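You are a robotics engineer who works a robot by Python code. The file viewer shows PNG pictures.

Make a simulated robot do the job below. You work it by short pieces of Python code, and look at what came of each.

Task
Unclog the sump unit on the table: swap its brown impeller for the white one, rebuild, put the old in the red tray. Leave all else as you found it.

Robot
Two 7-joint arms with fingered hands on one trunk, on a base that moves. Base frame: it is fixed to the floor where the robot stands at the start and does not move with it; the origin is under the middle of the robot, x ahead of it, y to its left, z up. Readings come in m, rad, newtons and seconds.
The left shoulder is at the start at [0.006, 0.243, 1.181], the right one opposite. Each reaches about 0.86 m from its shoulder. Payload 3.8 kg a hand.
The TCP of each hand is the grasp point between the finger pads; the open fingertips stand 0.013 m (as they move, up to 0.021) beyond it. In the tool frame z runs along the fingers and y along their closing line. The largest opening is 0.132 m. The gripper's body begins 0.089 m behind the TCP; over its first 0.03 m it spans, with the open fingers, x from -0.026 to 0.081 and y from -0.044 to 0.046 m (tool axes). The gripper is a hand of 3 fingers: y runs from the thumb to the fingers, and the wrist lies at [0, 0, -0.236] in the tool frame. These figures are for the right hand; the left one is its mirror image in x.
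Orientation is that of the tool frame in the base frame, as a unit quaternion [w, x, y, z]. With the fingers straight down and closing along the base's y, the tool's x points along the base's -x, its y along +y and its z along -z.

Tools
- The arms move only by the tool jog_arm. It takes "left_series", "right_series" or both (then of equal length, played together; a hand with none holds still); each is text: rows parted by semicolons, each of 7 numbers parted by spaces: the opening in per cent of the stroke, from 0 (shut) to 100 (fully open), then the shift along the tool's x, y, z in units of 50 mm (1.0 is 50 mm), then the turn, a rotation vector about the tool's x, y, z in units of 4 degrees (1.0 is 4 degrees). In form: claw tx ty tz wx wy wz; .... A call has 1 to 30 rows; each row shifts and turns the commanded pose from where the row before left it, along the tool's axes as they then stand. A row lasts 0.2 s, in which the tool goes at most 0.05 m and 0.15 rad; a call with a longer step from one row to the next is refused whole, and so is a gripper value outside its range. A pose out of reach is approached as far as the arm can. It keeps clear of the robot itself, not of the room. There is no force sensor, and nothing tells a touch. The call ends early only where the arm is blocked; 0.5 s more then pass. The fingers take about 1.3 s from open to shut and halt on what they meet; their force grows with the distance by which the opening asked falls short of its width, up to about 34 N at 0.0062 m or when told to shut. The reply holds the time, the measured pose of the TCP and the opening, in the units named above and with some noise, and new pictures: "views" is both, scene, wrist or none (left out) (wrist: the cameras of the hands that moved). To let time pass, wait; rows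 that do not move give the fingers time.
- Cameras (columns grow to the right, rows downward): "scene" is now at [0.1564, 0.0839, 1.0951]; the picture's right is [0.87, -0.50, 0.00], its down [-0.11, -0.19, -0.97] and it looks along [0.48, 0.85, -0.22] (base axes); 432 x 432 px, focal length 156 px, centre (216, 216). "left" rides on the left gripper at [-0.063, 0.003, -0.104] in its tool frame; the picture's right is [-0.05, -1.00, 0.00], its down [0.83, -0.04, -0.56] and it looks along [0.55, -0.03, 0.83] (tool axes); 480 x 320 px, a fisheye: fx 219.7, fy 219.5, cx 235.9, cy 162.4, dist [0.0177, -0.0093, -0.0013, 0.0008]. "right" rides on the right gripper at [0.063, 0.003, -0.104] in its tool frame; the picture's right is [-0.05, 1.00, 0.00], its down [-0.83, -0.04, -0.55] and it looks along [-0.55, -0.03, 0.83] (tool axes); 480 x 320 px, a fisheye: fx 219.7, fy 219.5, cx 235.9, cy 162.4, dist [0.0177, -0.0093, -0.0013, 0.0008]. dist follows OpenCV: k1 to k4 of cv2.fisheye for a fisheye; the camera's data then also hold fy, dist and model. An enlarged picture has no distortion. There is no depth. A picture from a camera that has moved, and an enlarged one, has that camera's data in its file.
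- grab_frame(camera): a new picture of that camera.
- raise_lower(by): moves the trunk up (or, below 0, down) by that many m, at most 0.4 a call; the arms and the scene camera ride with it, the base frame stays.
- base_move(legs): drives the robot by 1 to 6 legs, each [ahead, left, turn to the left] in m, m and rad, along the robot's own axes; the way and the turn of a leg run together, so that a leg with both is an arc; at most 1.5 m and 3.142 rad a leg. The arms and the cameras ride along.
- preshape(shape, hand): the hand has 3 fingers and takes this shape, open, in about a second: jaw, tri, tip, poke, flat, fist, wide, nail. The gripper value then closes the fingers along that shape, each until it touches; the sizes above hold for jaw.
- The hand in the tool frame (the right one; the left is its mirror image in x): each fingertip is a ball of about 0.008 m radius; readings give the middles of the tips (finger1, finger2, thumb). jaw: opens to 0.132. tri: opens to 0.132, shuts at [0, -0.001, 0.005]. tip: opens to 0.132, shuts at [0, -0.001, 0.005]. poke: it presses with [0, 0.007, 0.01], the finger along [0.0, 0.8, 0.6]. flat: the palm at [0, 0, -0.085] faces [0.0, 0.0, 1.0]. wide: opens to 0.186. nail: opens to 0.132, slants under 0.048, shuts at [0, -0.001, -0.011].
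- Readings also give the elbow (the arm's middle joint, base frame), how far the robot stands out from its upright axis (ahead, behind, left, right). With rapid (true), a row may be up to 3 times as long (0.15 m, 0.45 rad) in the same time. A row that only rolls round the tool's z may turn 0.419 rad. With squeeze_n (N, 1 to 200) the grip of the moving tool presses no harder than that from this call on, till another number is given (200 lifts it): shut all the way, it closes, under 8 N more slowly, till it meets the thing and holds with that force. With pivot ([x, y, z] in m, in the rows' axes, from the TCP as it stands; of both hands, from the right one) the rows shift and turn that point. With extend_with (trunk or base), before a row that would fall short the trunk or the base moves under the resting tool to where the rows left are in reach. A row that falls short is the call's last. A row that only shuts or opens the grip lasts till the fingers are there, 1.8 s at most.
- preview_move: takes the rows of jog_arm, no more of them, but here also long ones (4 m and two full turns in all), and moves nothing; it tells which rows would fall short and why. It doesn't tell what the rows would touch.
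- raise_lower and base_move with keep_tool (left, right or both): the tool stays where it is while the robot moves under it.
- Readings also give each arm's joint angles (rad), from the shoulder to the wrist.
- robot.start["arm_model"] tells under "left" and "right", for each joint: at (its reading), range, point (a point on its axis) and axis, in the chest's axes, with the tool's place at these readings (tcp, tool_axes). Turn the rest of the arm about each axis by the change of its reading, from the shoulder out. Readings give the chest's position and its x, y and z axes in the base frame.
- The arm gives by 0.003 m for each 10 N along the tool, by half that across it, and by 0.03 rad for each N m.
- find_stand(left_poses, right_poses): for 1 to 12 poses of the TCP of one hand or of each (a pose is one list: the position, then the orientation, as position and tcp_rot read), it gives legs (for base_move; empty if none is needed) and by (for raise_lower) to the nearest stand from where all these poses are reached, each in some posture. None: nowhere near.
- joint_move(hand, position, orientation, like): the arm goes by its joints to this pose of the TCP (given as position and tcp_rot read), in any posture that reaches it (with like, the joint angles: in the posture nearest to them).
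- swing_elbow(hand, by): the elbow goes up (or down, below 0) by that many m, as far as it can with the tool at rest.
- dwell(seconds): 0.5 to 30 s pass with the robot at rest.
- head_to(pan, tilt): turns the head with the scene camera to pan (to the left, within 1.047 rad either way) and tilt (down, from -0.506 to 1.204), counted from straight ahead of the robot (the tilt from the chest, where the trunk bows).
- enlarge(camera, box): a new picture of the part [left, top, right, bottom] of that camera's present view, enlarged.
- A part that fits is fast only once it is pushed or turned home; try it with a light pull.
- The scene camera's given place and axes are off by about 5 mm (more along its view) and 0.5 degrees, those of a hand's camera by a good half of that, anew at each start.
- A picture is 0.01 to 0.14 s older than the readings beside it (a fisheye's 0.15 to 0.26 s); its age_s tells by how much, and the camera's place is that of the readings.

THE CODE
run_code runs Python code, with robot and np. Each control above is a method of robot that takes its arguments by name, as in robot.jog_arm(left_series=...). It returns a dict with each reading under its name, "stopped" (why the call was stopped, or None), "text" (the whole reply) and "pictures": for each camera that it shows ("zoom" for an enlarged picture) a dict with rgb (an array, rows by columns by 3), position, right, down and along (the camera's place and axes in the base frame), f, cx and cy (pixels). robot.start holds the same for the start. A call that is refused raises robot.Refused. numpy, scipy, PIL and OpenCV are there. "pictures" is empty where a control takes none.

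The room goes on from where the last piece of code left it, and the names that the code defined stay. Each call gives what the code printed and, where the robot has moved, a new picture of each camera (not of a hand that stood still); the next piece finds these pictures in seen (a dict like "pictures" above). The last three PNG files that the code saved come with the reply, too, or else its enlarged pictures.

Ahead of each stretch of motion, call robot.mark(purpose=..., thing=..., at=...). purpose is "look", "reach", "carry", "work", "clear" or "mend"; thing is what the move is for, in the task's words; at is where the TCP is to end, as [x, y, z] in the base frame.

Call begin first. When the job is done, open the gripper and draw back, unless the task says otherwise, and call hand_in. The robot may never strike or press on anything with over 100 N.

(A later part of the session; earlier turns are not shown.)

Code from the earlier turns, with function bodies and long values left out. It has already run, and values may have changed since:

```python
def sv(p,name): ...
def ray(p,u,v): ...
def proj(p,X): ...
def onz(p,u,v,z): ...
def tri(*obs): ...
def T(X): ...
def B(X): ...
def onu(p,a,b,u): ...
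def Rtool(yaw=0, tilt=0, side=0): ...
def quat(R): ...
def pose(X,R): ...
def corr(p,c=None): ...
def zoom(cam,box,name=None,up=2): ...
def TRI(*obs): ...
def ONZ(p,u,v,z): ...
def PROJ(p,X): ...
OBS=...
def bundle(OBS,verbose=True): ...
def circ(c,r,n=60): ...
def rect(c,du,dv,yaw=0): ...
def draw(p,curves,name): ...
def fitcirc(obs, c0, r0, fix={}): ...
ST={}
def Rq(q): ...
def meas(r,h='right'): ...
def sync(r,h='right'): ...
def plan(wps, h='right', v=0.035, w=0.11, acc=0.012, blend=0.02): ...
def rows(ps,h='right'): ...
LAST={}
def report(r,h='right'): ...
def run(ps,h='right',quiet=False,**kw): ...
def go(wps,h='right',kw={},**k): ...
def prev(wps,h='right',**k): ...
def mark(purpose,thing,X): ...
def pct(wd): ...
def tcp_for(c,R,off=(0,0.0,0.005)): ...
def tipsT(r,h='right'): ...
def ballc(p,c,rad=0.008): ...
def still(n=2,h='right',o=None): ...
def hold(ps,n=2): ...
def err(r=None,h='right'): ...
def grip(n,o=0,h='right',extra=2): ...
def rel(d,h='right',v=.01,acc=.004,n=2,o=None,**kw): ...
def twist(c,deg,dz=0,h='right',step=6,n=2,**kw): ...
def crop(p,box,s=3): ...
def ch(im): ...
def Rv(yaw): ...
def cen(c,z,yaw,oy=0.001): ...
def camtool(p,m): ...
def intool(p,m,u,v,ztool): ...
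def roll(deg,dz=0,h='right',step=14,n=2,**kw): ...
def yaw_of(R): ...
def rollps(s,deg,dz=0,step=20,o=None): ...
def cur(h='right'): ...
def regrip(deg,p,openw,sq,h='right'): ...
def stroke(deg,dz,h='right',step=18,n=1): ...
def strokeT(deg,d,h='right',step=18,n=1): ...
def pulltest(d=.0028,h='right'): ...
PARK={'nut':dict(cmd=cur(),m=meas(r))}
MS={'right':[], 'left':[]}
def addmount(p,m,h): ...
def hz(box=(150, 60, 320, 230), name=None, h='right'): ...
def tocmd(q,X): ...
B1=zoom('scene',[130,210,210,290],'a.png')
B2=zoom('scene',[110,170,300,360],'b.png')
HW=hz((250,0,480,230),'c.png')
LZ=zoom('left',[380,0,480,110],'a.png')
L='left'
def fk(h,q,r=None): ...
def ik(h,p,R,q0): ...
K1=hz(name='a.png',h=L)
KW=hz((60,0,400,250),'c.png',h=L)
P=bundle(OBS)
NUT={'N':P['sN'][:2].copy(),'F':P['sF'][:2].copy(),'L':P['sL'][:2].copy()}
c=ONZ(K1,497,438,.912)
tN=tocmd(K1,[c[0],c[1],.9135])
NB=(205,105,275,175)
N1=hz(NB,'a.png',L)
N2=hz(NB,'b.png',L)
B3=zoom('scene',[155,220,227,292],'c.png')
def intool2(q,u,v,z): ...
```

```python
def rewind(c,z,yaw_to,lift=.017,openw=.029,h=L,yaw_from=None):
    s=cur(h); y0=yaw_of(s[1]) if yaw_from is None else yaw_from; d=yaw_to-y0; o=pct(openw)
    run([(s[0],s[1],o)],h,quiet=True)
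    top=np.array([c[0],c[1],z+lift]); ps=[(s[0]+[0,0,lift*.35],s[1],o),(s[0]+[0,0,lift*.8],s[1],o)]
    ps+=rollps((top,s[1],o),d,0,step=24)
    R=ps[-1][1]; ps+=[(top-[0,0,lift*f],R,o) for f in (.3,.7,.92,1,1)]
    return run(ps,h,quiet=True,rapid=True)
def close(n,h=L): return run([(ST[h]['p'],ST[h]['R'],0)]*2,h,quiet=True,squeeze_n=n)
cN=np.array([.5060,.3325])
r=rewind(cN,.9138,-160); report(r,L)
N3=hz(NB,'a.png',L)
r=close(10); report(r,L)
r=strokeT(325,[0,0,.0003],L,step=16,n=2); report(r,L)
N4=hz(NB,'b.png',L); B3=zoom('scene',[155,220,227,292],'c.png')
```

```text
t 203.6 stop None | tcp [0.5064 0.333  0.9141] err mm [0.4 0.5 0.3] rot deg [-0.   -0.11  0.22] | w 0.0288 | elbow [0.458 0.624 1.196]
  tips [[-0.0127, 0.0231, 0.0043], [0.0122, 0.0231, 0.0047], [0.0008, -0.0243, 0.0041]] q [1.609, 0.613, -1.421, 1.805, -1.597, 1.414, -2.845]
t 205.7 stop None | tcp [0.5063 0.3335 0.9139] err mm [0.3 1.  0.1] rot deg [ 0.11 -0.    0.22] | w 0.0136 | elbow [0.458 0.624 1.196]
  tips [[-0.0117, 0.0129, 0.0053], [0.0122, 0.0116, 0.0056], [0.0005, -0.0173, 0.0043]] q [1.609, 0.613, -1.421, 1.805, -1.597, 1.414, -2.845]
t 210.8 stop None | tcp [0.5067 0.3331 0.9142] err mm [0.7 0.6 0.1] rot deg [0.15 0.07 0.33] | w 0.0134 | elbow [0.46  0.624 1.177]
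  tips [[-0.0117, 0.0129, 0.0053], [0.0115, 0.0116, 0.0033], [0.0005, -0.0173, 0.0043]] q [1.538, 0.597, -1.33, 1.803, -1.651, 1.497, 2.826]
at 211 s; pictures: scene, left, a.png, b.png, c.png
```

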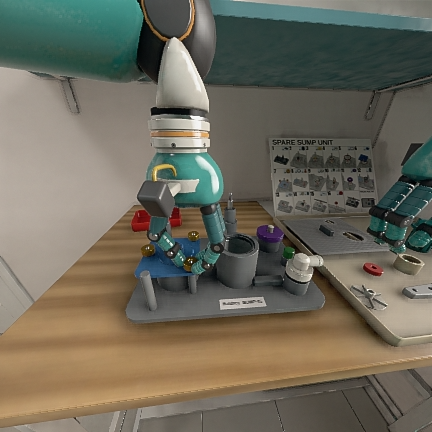

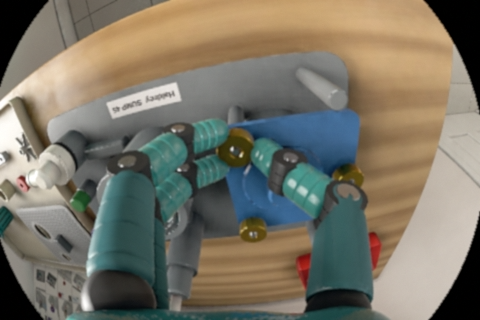

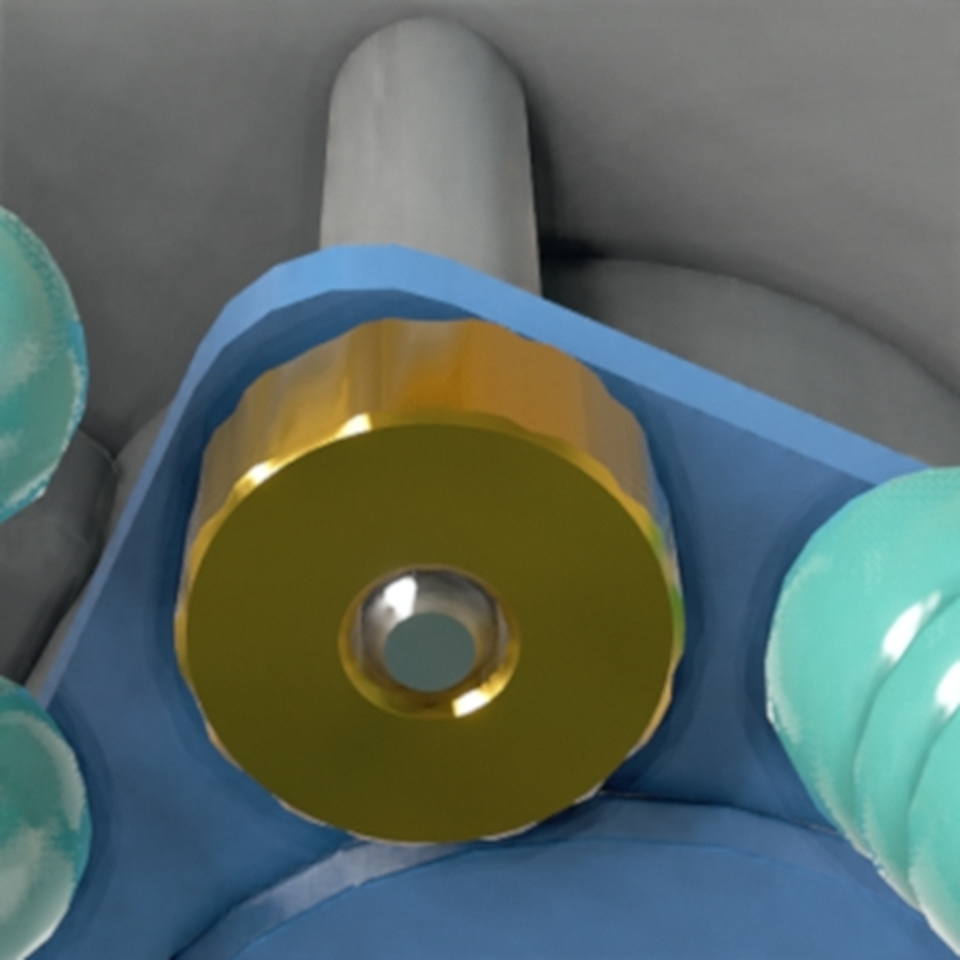

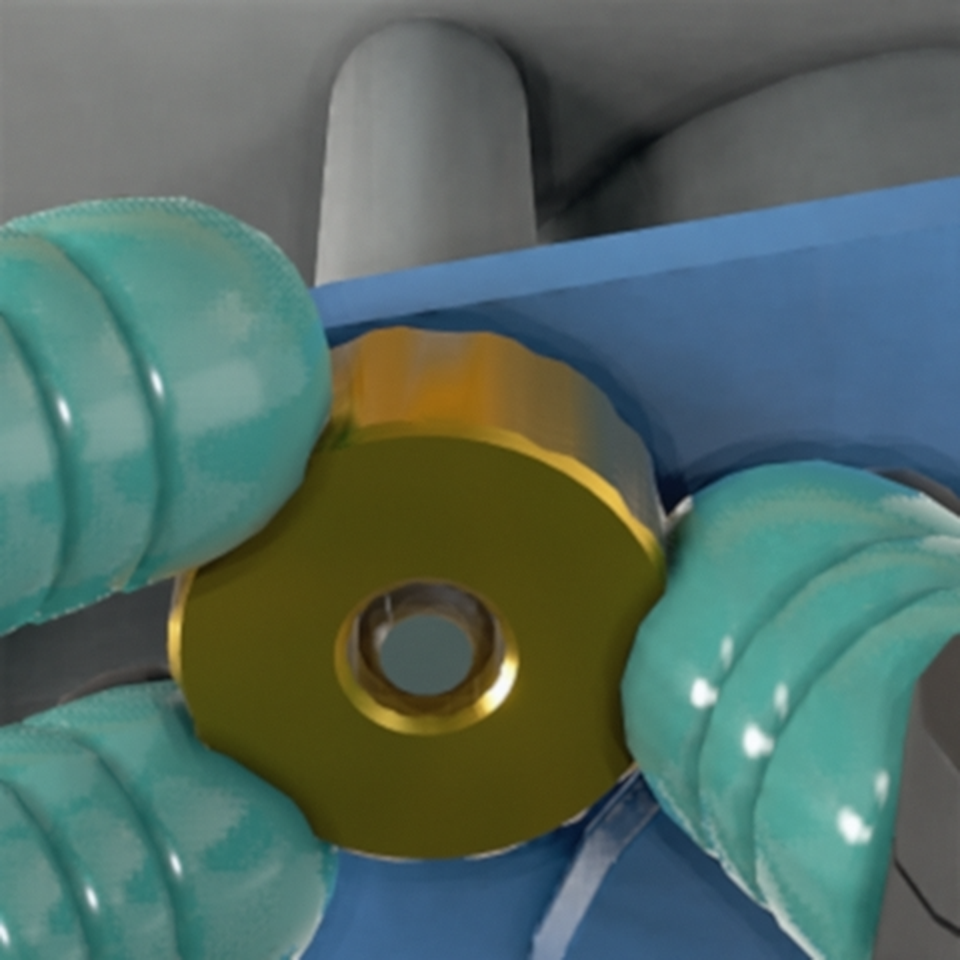

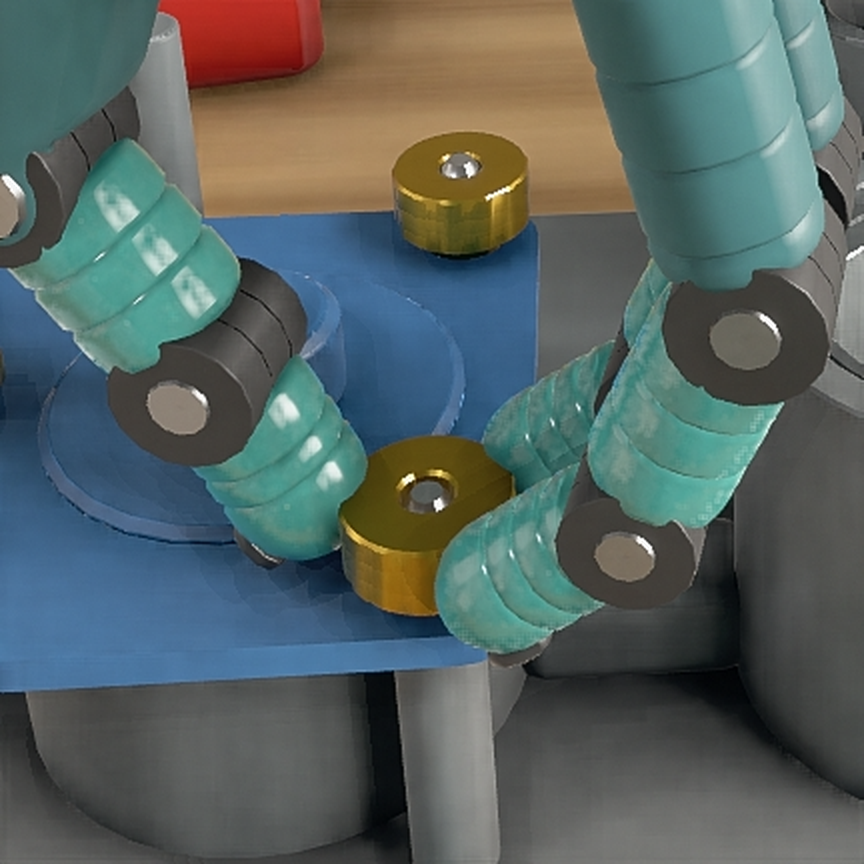

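```python
zz=.9142
for i in range(2):
    r=rewind(cN,zz,-160); r=close(10); report(r,L)
    r=strokeT(325,[0,0,.0007],L,step=18,n=1); zz+=.0008
    dz=pulltest(.0022,L); report(LAST['r'],L)
    N4=hz(NB,'ab'[i]+'.png',L)
    if dz>.0013: break
B3=zoom('scene',[155,220,227,292],'c.png')
```

```text
t 218.6 stop None | tcp [0.5065 0.3322 0.9151] err mm [ 0.5 -0.3  0.9] rot deg [0.   0.   0.26] | w 0.0136 | elbow [0.46  0.626 1.188]
  tips [[-0.0117, 0.0112, 0.0051], [0.0117, 0.0107, 0.0051], [0.0002, -0.0193, 0.004]] q [1.58, 0.606, -1.381, 1.803, -1.62, 1.45, -2.845]
pull 0.0022 followed 0.0001 w 0.0129
t 223.9 stop None | tcp [0.5057 0.3324 0.9141] err mm [-0.3 -0.1 -3. ] rot deg [-0.03  0.25  0.46] | w 0.0129 | elbow [0.456 0.629 1.151]
  tips [[-0.0122, 0.0107, 0.0053], [0.0123, 0.011, 0.0064], [-0.0003, -0.0177, 0.0048]] q [1.464, 0.574, -1.241, 1.799, -1.702, 1.58, 2.817]
t 232.2 stop None | tcp [0.5056 0.3323 0.9144] err mm [-0.4 -0.2 -0.6] rot deg [-0.11  0.    0.37] | w 0.0132 | elbow [0.456 0.626 1.179]
  tips [[-0.0123, 0.0113, 0.006], [0.0119, 0.0114, 0.0049], [-0.0004, -0.0192, 0.0041]] q [1.548, 0.6, -1.347, 1.805, -1.644, 1.48, -2.845]
pull 0.0022 followed 0.0005 w 0.0115
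t 237.6 stop None | tcp [0.5051 0.3327 0.9153] err mm [-0.9  0.2 -2.6] rot deg [0.15 0.07 0.57] | w 0.0115 | elbow [0.453 0.627 1.129]
  tips [[-0.012, 0.0091, 0.0049], [0.0117, 0.0105, 0.0047], [0.0001, -0.0168, 0.0031]] q [1.382, 0.543, -1.145, 1.799, -1.77, 1.672, 2.806]
at 238 s; pictures: scene, a.png, b.png, c.png
```

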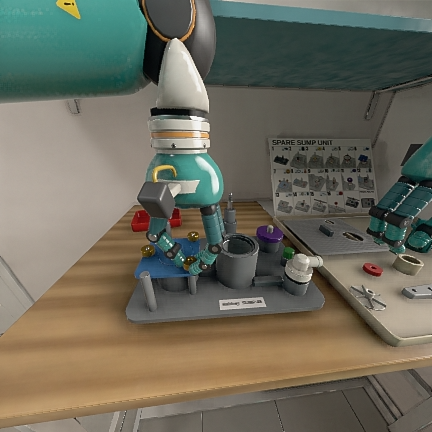

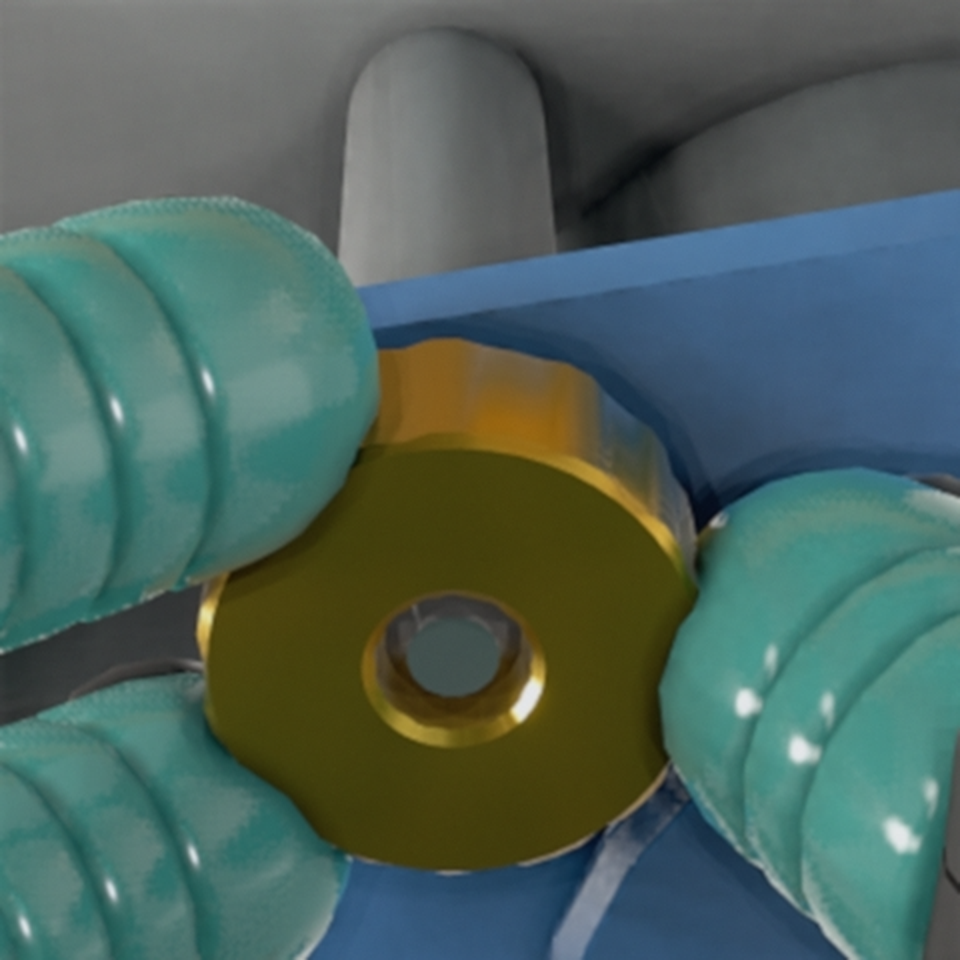

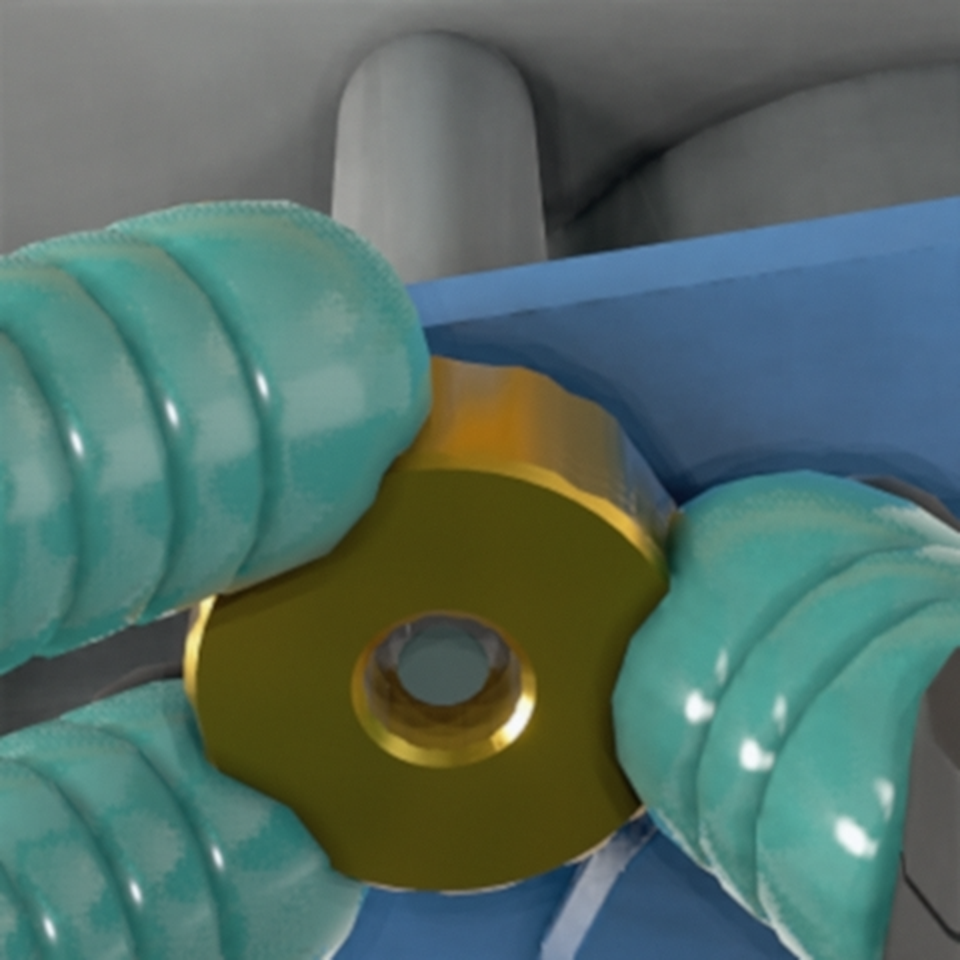

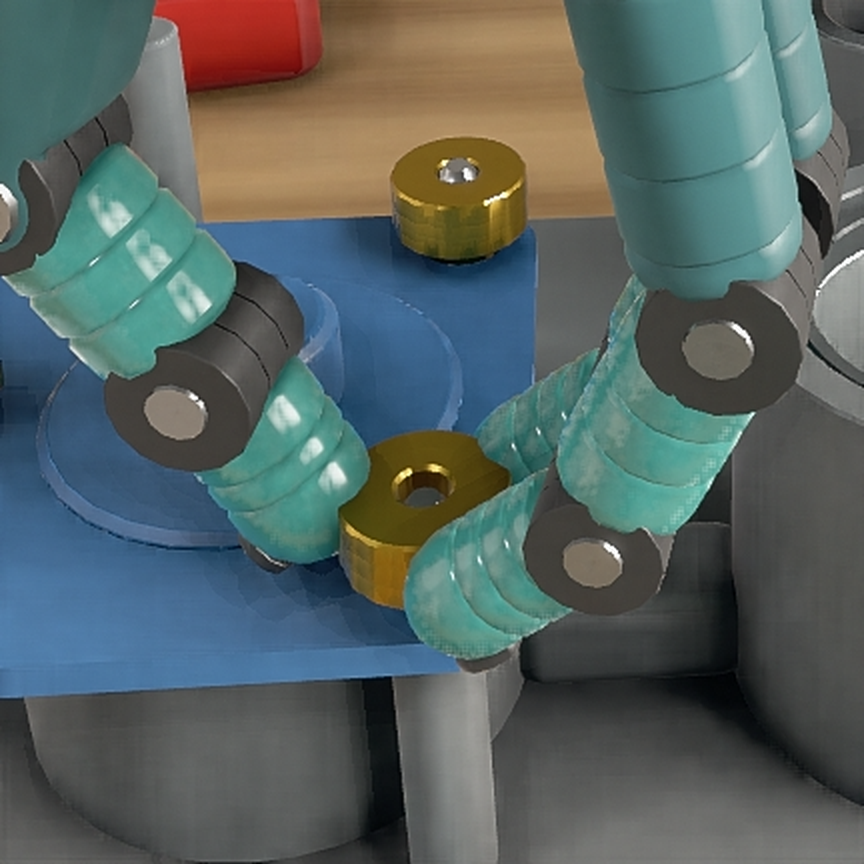

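```python
zz=.9155
r=rewind(cN,zz,-140); r=close(10); report(r,L)
r=strokeT(285,[0,0,.0007],L,step=18,n=1); zz+=.0008
dz=pulltest(.0022,L); report(LAST['r'],L)
N4=hz(NB,'a.png',L)
B3=zoom('scene',[155,220,227,292],'c.png')
```

```text
t 245.0 stop None | tcp [0.5056 0.3335 0.9139] err mm [-0.4  1.  -1.6] rot deg [0.   0.   0.54] | w 0.013 | elbow [0.457 0.628 1.173]
  tips [[-0.0123, 0.0132, 0.0053], [0.0122, 0.0126, 0.0052], [-0.0003, -0.0177, 0.004]] q [1.524, 0.595, -1.323, 1.805, -1.66, 1.504, -2.498]
pull 0.0022 followed 0.0022 w 0.0123
t 249.6 stop None | tcp [0.506  0.3324 0.9154] err mm [ 0.  -0.1 -3. ] rot deg [-0.06 -0.1   0.37] | w 0.0123 | elbow [0.449 0.624 1.116]
  tips [[-0.0111, 0.0119, 0.0043], [0.0125, 0.0103, 0.0042], [0.0005, -0.0146, 0.0033]] q [1.346, 0.527, -1.098, 1.801, -1.801, 1.716, 2.443]
at 250 s; pictures: scene, left, a.png, c.png
```

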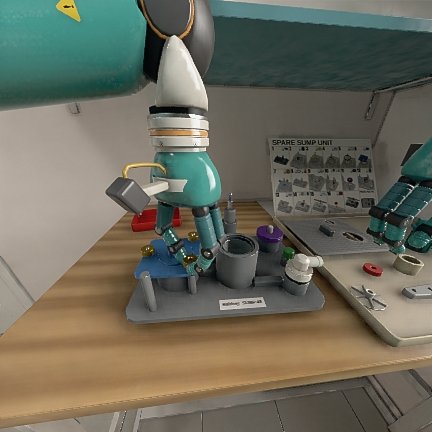

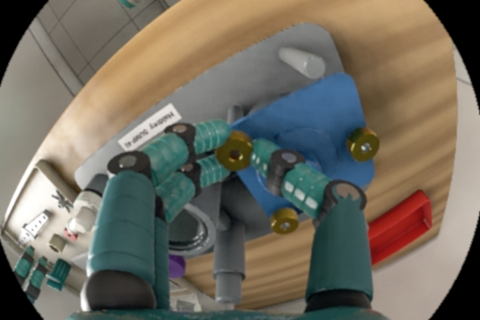

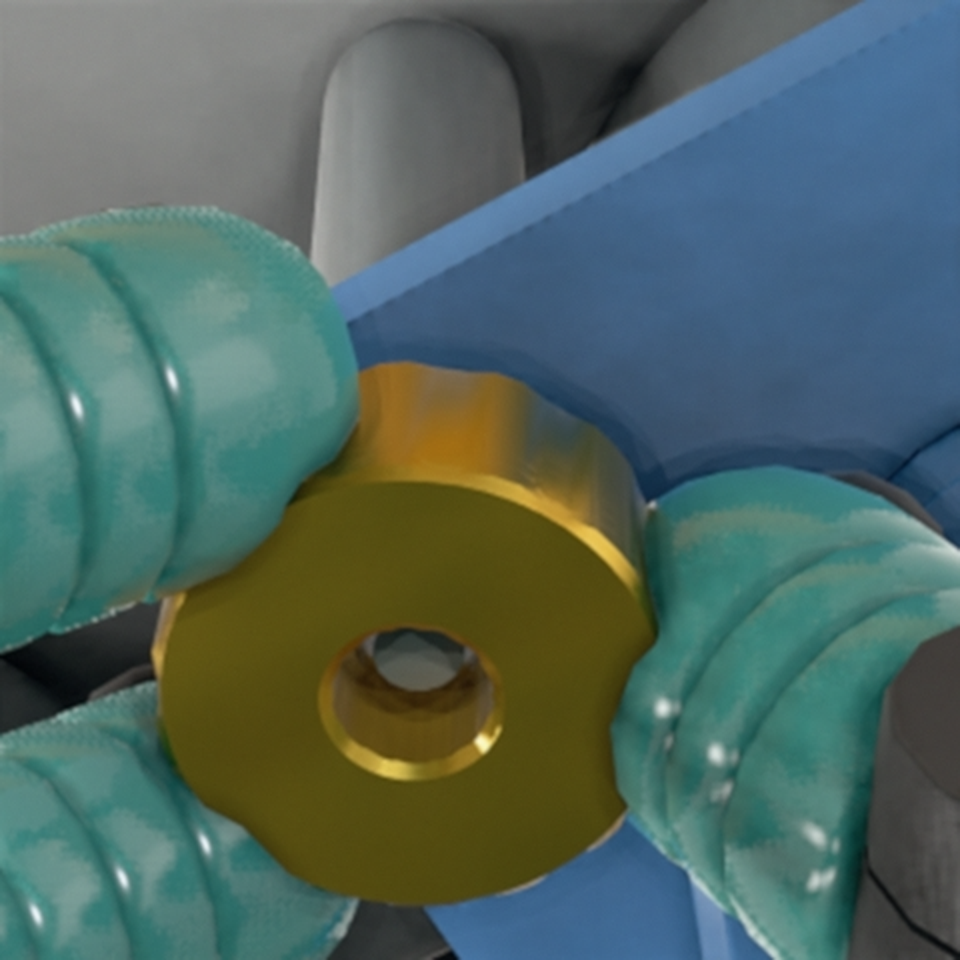

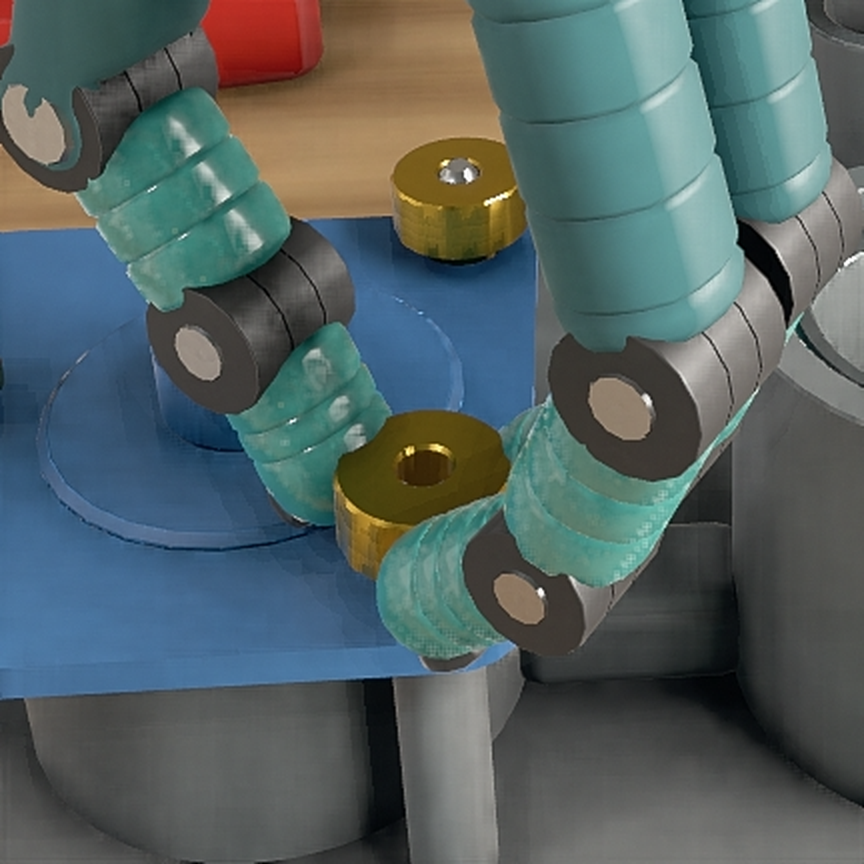

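```python
QB={'N':np.array([.455,.50]),'F':np.array([.555,.50]),'L':np.array([.505,.50])}
mark('carry','near brass nut',[*QB['N'],.835])
p=ST[L]['p']
r=rel([0,0,.014],L,v=.006,acc=.004,n=0,quiet=True)
wp=[([p[0],p[1],.95],None,None),([*QB['N'],.945],Rv(150),None),([*QB['N'],.85],None,None)]
r=run(hold(plan(wp,L,v=.035,blend=.03),2),L)
K2=hz(name='a.png',h=L); B4=zoom('scene',[0,240,140,380],'b.png'); B3=zoom('scene',[155,220,227,292],'c.png')
```

```text
t 253.4 stop None | tcp [0.4529 0.5006 0.8463] err mm [-2.1  0.6 -3.7] rot deg [-0.21 -0.15  0.31] | w 0.0111 | elbow [0.359 0.783 1.099]
  tips [[-0.0118, 0.0123, 0.004], [0.0125, 0.0103, 0.0042], [0.0005, -0.0146, 0.0033]] q [1.021, 1.018, -1.101, 2.189, -1.911, 1.545, 2.389]
at 253 s; pictures: scene, left, a.png, b.png, c.png
```

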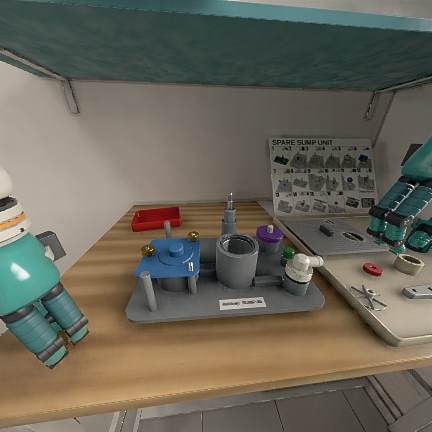

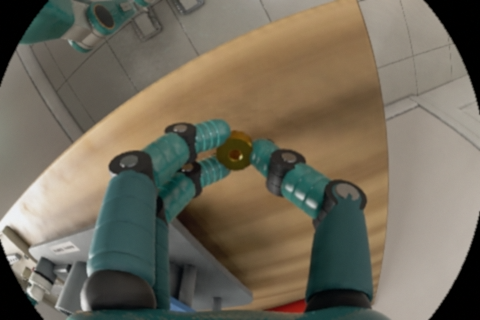

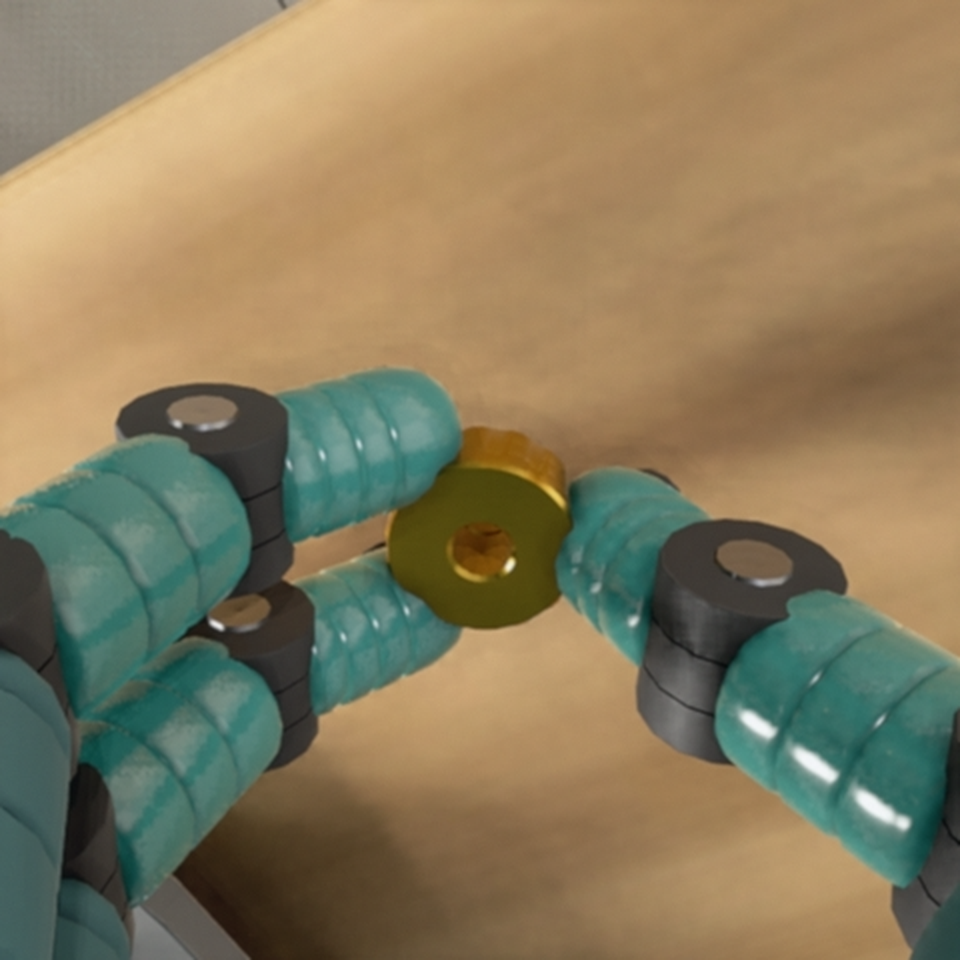

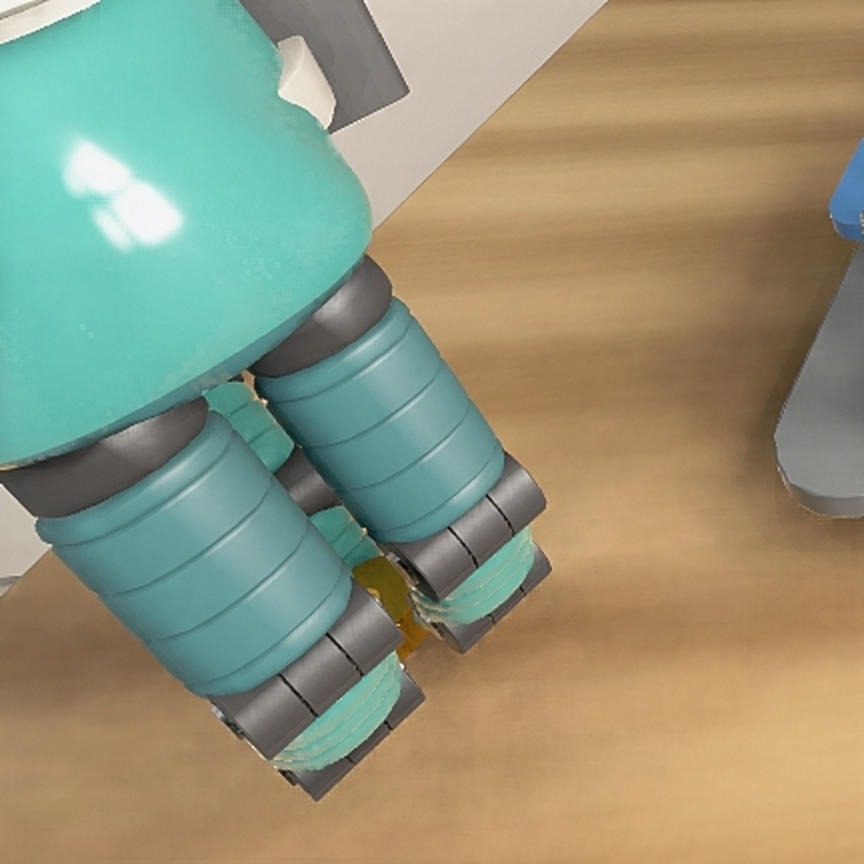

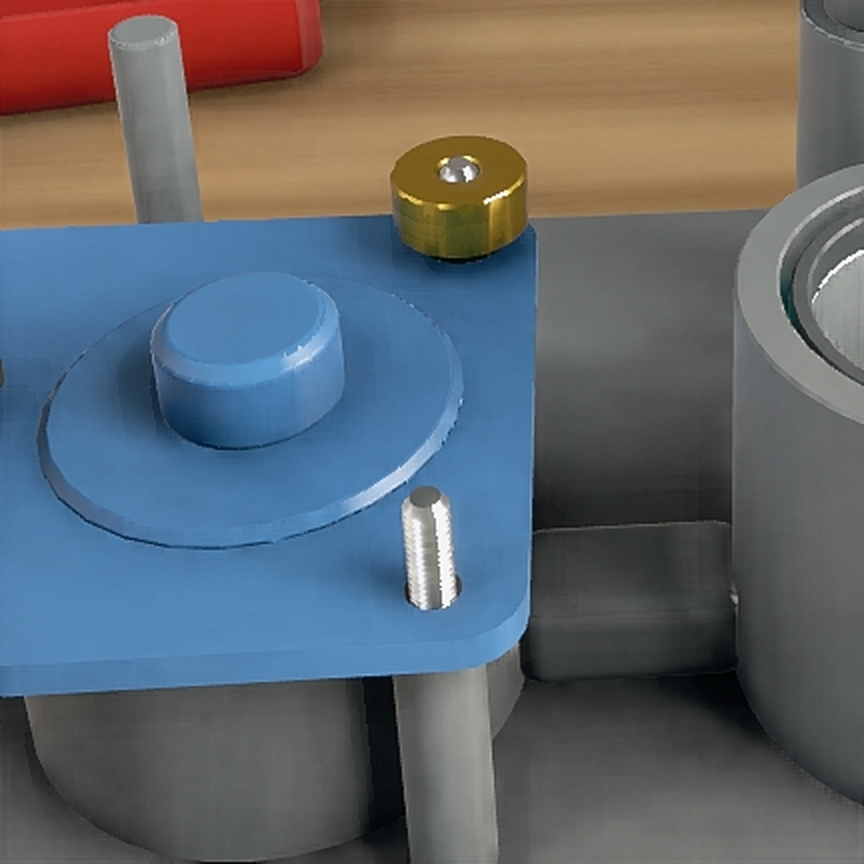

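```python
OBS['sN']+=[(B3,425,496)]
def down_to(zmeas,h,v=.005,n=1,**kw):
    e=err(h=h); p=ST[h]['p'].copy(); p[2]=zmeas-e[2]
    r=run(hold(plan([(p,None,None)],h,v=v,acc=.004),n),h,quiet=True,**kw)
    print('down to',zmeas,'got',meas(r,h)[0],'extra mm',round((err(r,h)[2]-e[2])*1000,1)); return r
def release(w1,w2,h):
    s=cur(h); return run([(s[0],s[1],pct(w1)),(s[0],s[1],pct(w2))],h,quiet=True)
r=down_to(.8345,L)
PARK['N']=dict(cmd=cur(L),m=meas(r,L))
mark('clear','near brass nut',[*QB['N'],.88])
r=release(.022,.030,L)
PARK['N']['pic']=hz(NB,'a.png',L)
q=np.array(r['left_joint angles'])
for k,y in (('F',-160),('F',150),('L',-86),('L',120)): print(k,y,ik(L,[*NUT[k],.914],Rv(y),np.r_[1.6,.6,-1.4,1.6,-1.6,1.4,np.radians(y)]))
```

```text
down to 0.8345 got [0.4536 0.5008 0.8349] extra mm 0.4
F -160 (array([ 1.6619,  0.5594, -1.4777,  1.5385, -1.5704,  1.3627, -3.002 ]), np.float64(0.07132172258404111), array([0.4637, 0.6032, 1.2082]))
F 150 (array([ 1.6098,  0.5416, -1.4009,  1.481 , -1.5683,  1.4308,  2.3047]), np.float64(5.560422368128703e-06), array([0.4638, 0.6026, 1.1918]))
L -86 (array([ 1.5564,  0.7919, -1.4088,  1.7895, -1.5862,  1.4047, -1.76  ]), np.float64(3.684813467041573e-06), array([0.4427, 0.6821, 1.2   ]))
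L 120 (array([ 1.5564,  0.7916, -1.4088,  1.7894, -1.5863,  1.4047,  1.8355]), np.float64(3.6822270300359867e-06), array([0.4427, 0.682 , 1.2   ]))
at 256 s; pictures: scene, left, a.png
```

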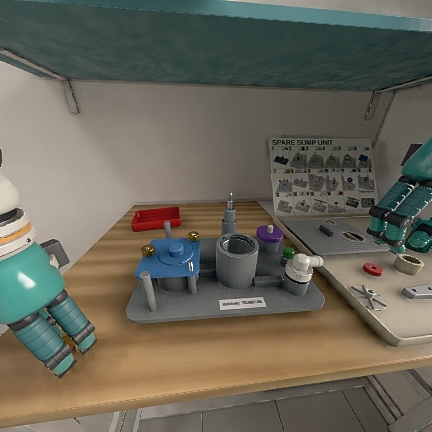

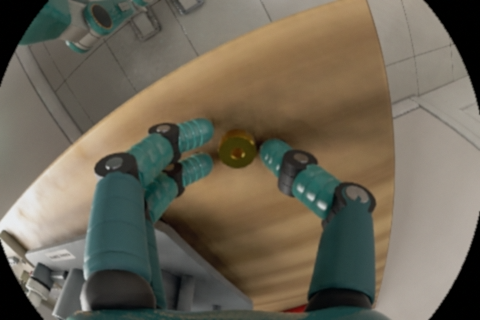

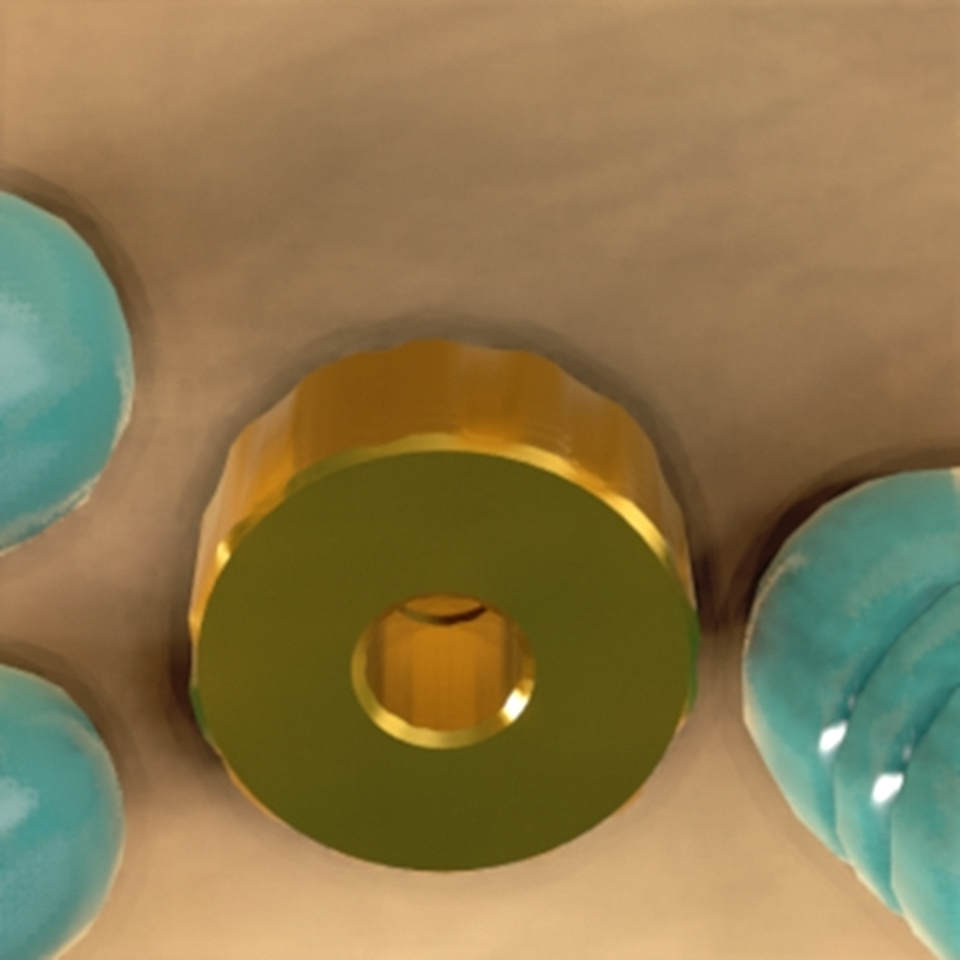

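```python
mark('reach','far brass nut',[*NUT['F'],.914])
p=ST[L]['p']
wp=[([p[0],p[1],.88],None,None),([.48,.48,.955],Rv(90),None),([.54,.39,.96],Rv(-30),None),([*NUT['F'],.96],Rv(-135),None),([*NUT['F'],.936],Rv(-148),None)]
ps=plan(wp,L,v=.045,w=.3,acc=.015,blend=.025); print(len(ps),robot.preview_move(left_series=rows(ps,L))['text'])
r=run(hold(ps,2),L,rapid=True)
K1=hz(NB,'a.png',L); print(PROJ(K1,P['sF']))
```

```text
21 every row is in reach
left fingertips at the last pose, as now bent (base frame): [[0.406, 0.52, 0.928], [0.42, 0.54, 0.928], [0.374, 0.555, 0.929]]
t 260.6 stop None | tcp [0.5819 0.3322 0.9332] err mm [-0.9  0.7 -2.8] rot deg [-0.02  0.23  0.16] | w 0.03 | elbow [0.463 0.606 1.17 ]
  tips [[-0.0117, 0.0221, 0.0059], [0.0119, 0.0228, 0.0053], [-0.0002, -0.0238, 0.0035]] q [1.534, 0.527, -1.229, 1.485, -1.655, 1.581, -2.899]
[[410.4498 482.8132]]
at 261 s; pictures: scene, left, a.png
```

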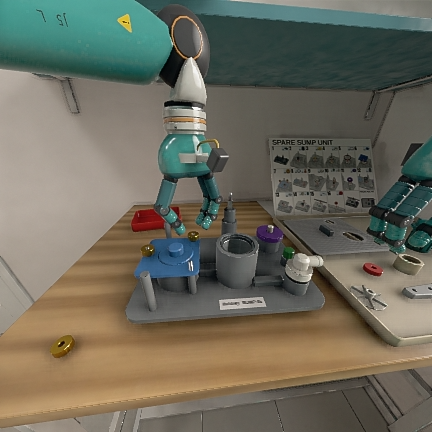

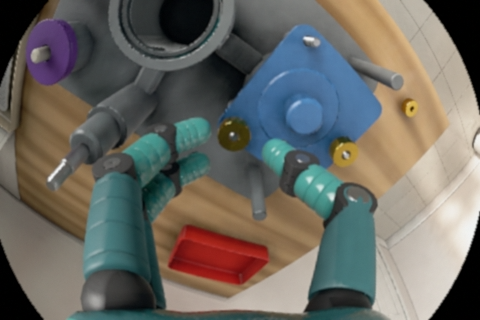

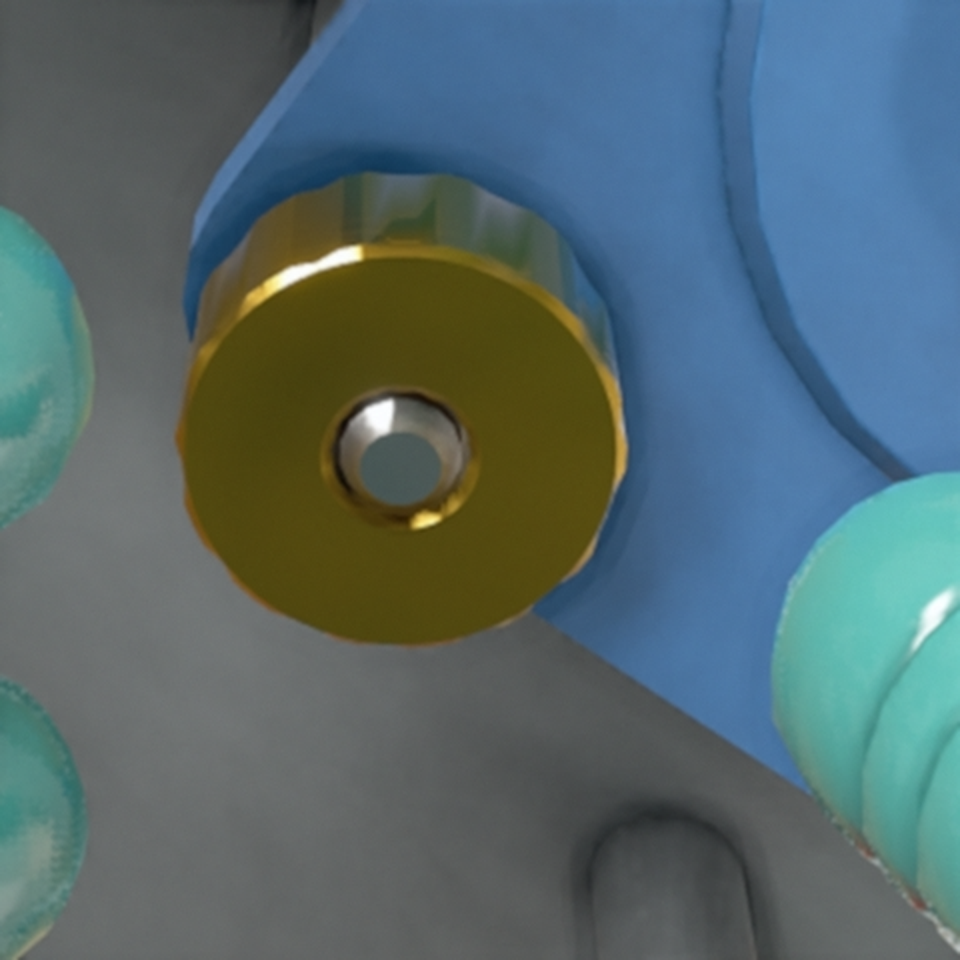

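```python
OBS['sF']+=[(K1,400,469)]
c=ONZ(K1,400,469,.912); tF=tocmd(K1,[c[0],c[1],.9133]); print(tF)
r=run(hold(plan([(tF,None,pct(.028))],L,v=.01,acc=.005),1),L)
mark('work','far brass nut',tF)
r=close(13); report(r,L)
N1=hz(NB,'a.png',L)
r=strokeT(300,[0,0,.0015],L,step=14,n=2); report(r,L)
N2=hz(NB,'b.png',L); B3=zoom('scene',[155,200,227,272],'c.png')
```

```text
[0.5834 0.33   0.9161]
t 261.9 stop None | tcp [0.5842 0.331  0.9119] err mm [ 0.7  1.  -4.2] rot deg [0.11 0.12 0.26] | w 0.0286 | elbow [0.458 0.602 1.159]
  tips [[-0.0115, 0.0223, 0.005], [0.0123, 0.0225, 0.005], [0.0003, -0.0227, 0.0047]] q [1.51, 0.51, -1.25, 1.47, -1.681, 1.552, -2.904]
t 263.3 stop None | tcp [0.5826 0.3316 0.9132] err mm [-0.8  1.6 -2.9] rot deg [0.11 0.12 0.26] | w 0.0097 | elbow [0.46  0.604 1.158]
  tips [[-0.0124, 0.0122, 0.0032], [0.0122, 0.0106, 0.0046], [-0.0003, -0.0141, 0.0044]] q [1.508, 0.511, -1.251, 1.471, -1.682, 1.552, -2.902]
t 268.6 stop None | tcp [0.584  0.3312 0.9152] err mm [ 0.6  1.2 -2.4] rot deg [0.26 0.   0.49] | w 0.0094 | elbow [0.451 0.594 1.105]
  tips [[-0.0121, 0.0119, 0.0052], [0.0122, 0.0106, 0.0046], [-0.0003, -0.0141, 0.0044]] q [1.346, 0.428, -0.993, 1.466, -1.894, 1.756, 2.293]
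at 269 s; pictures: scene, left, a.png, b.png, c.png
```

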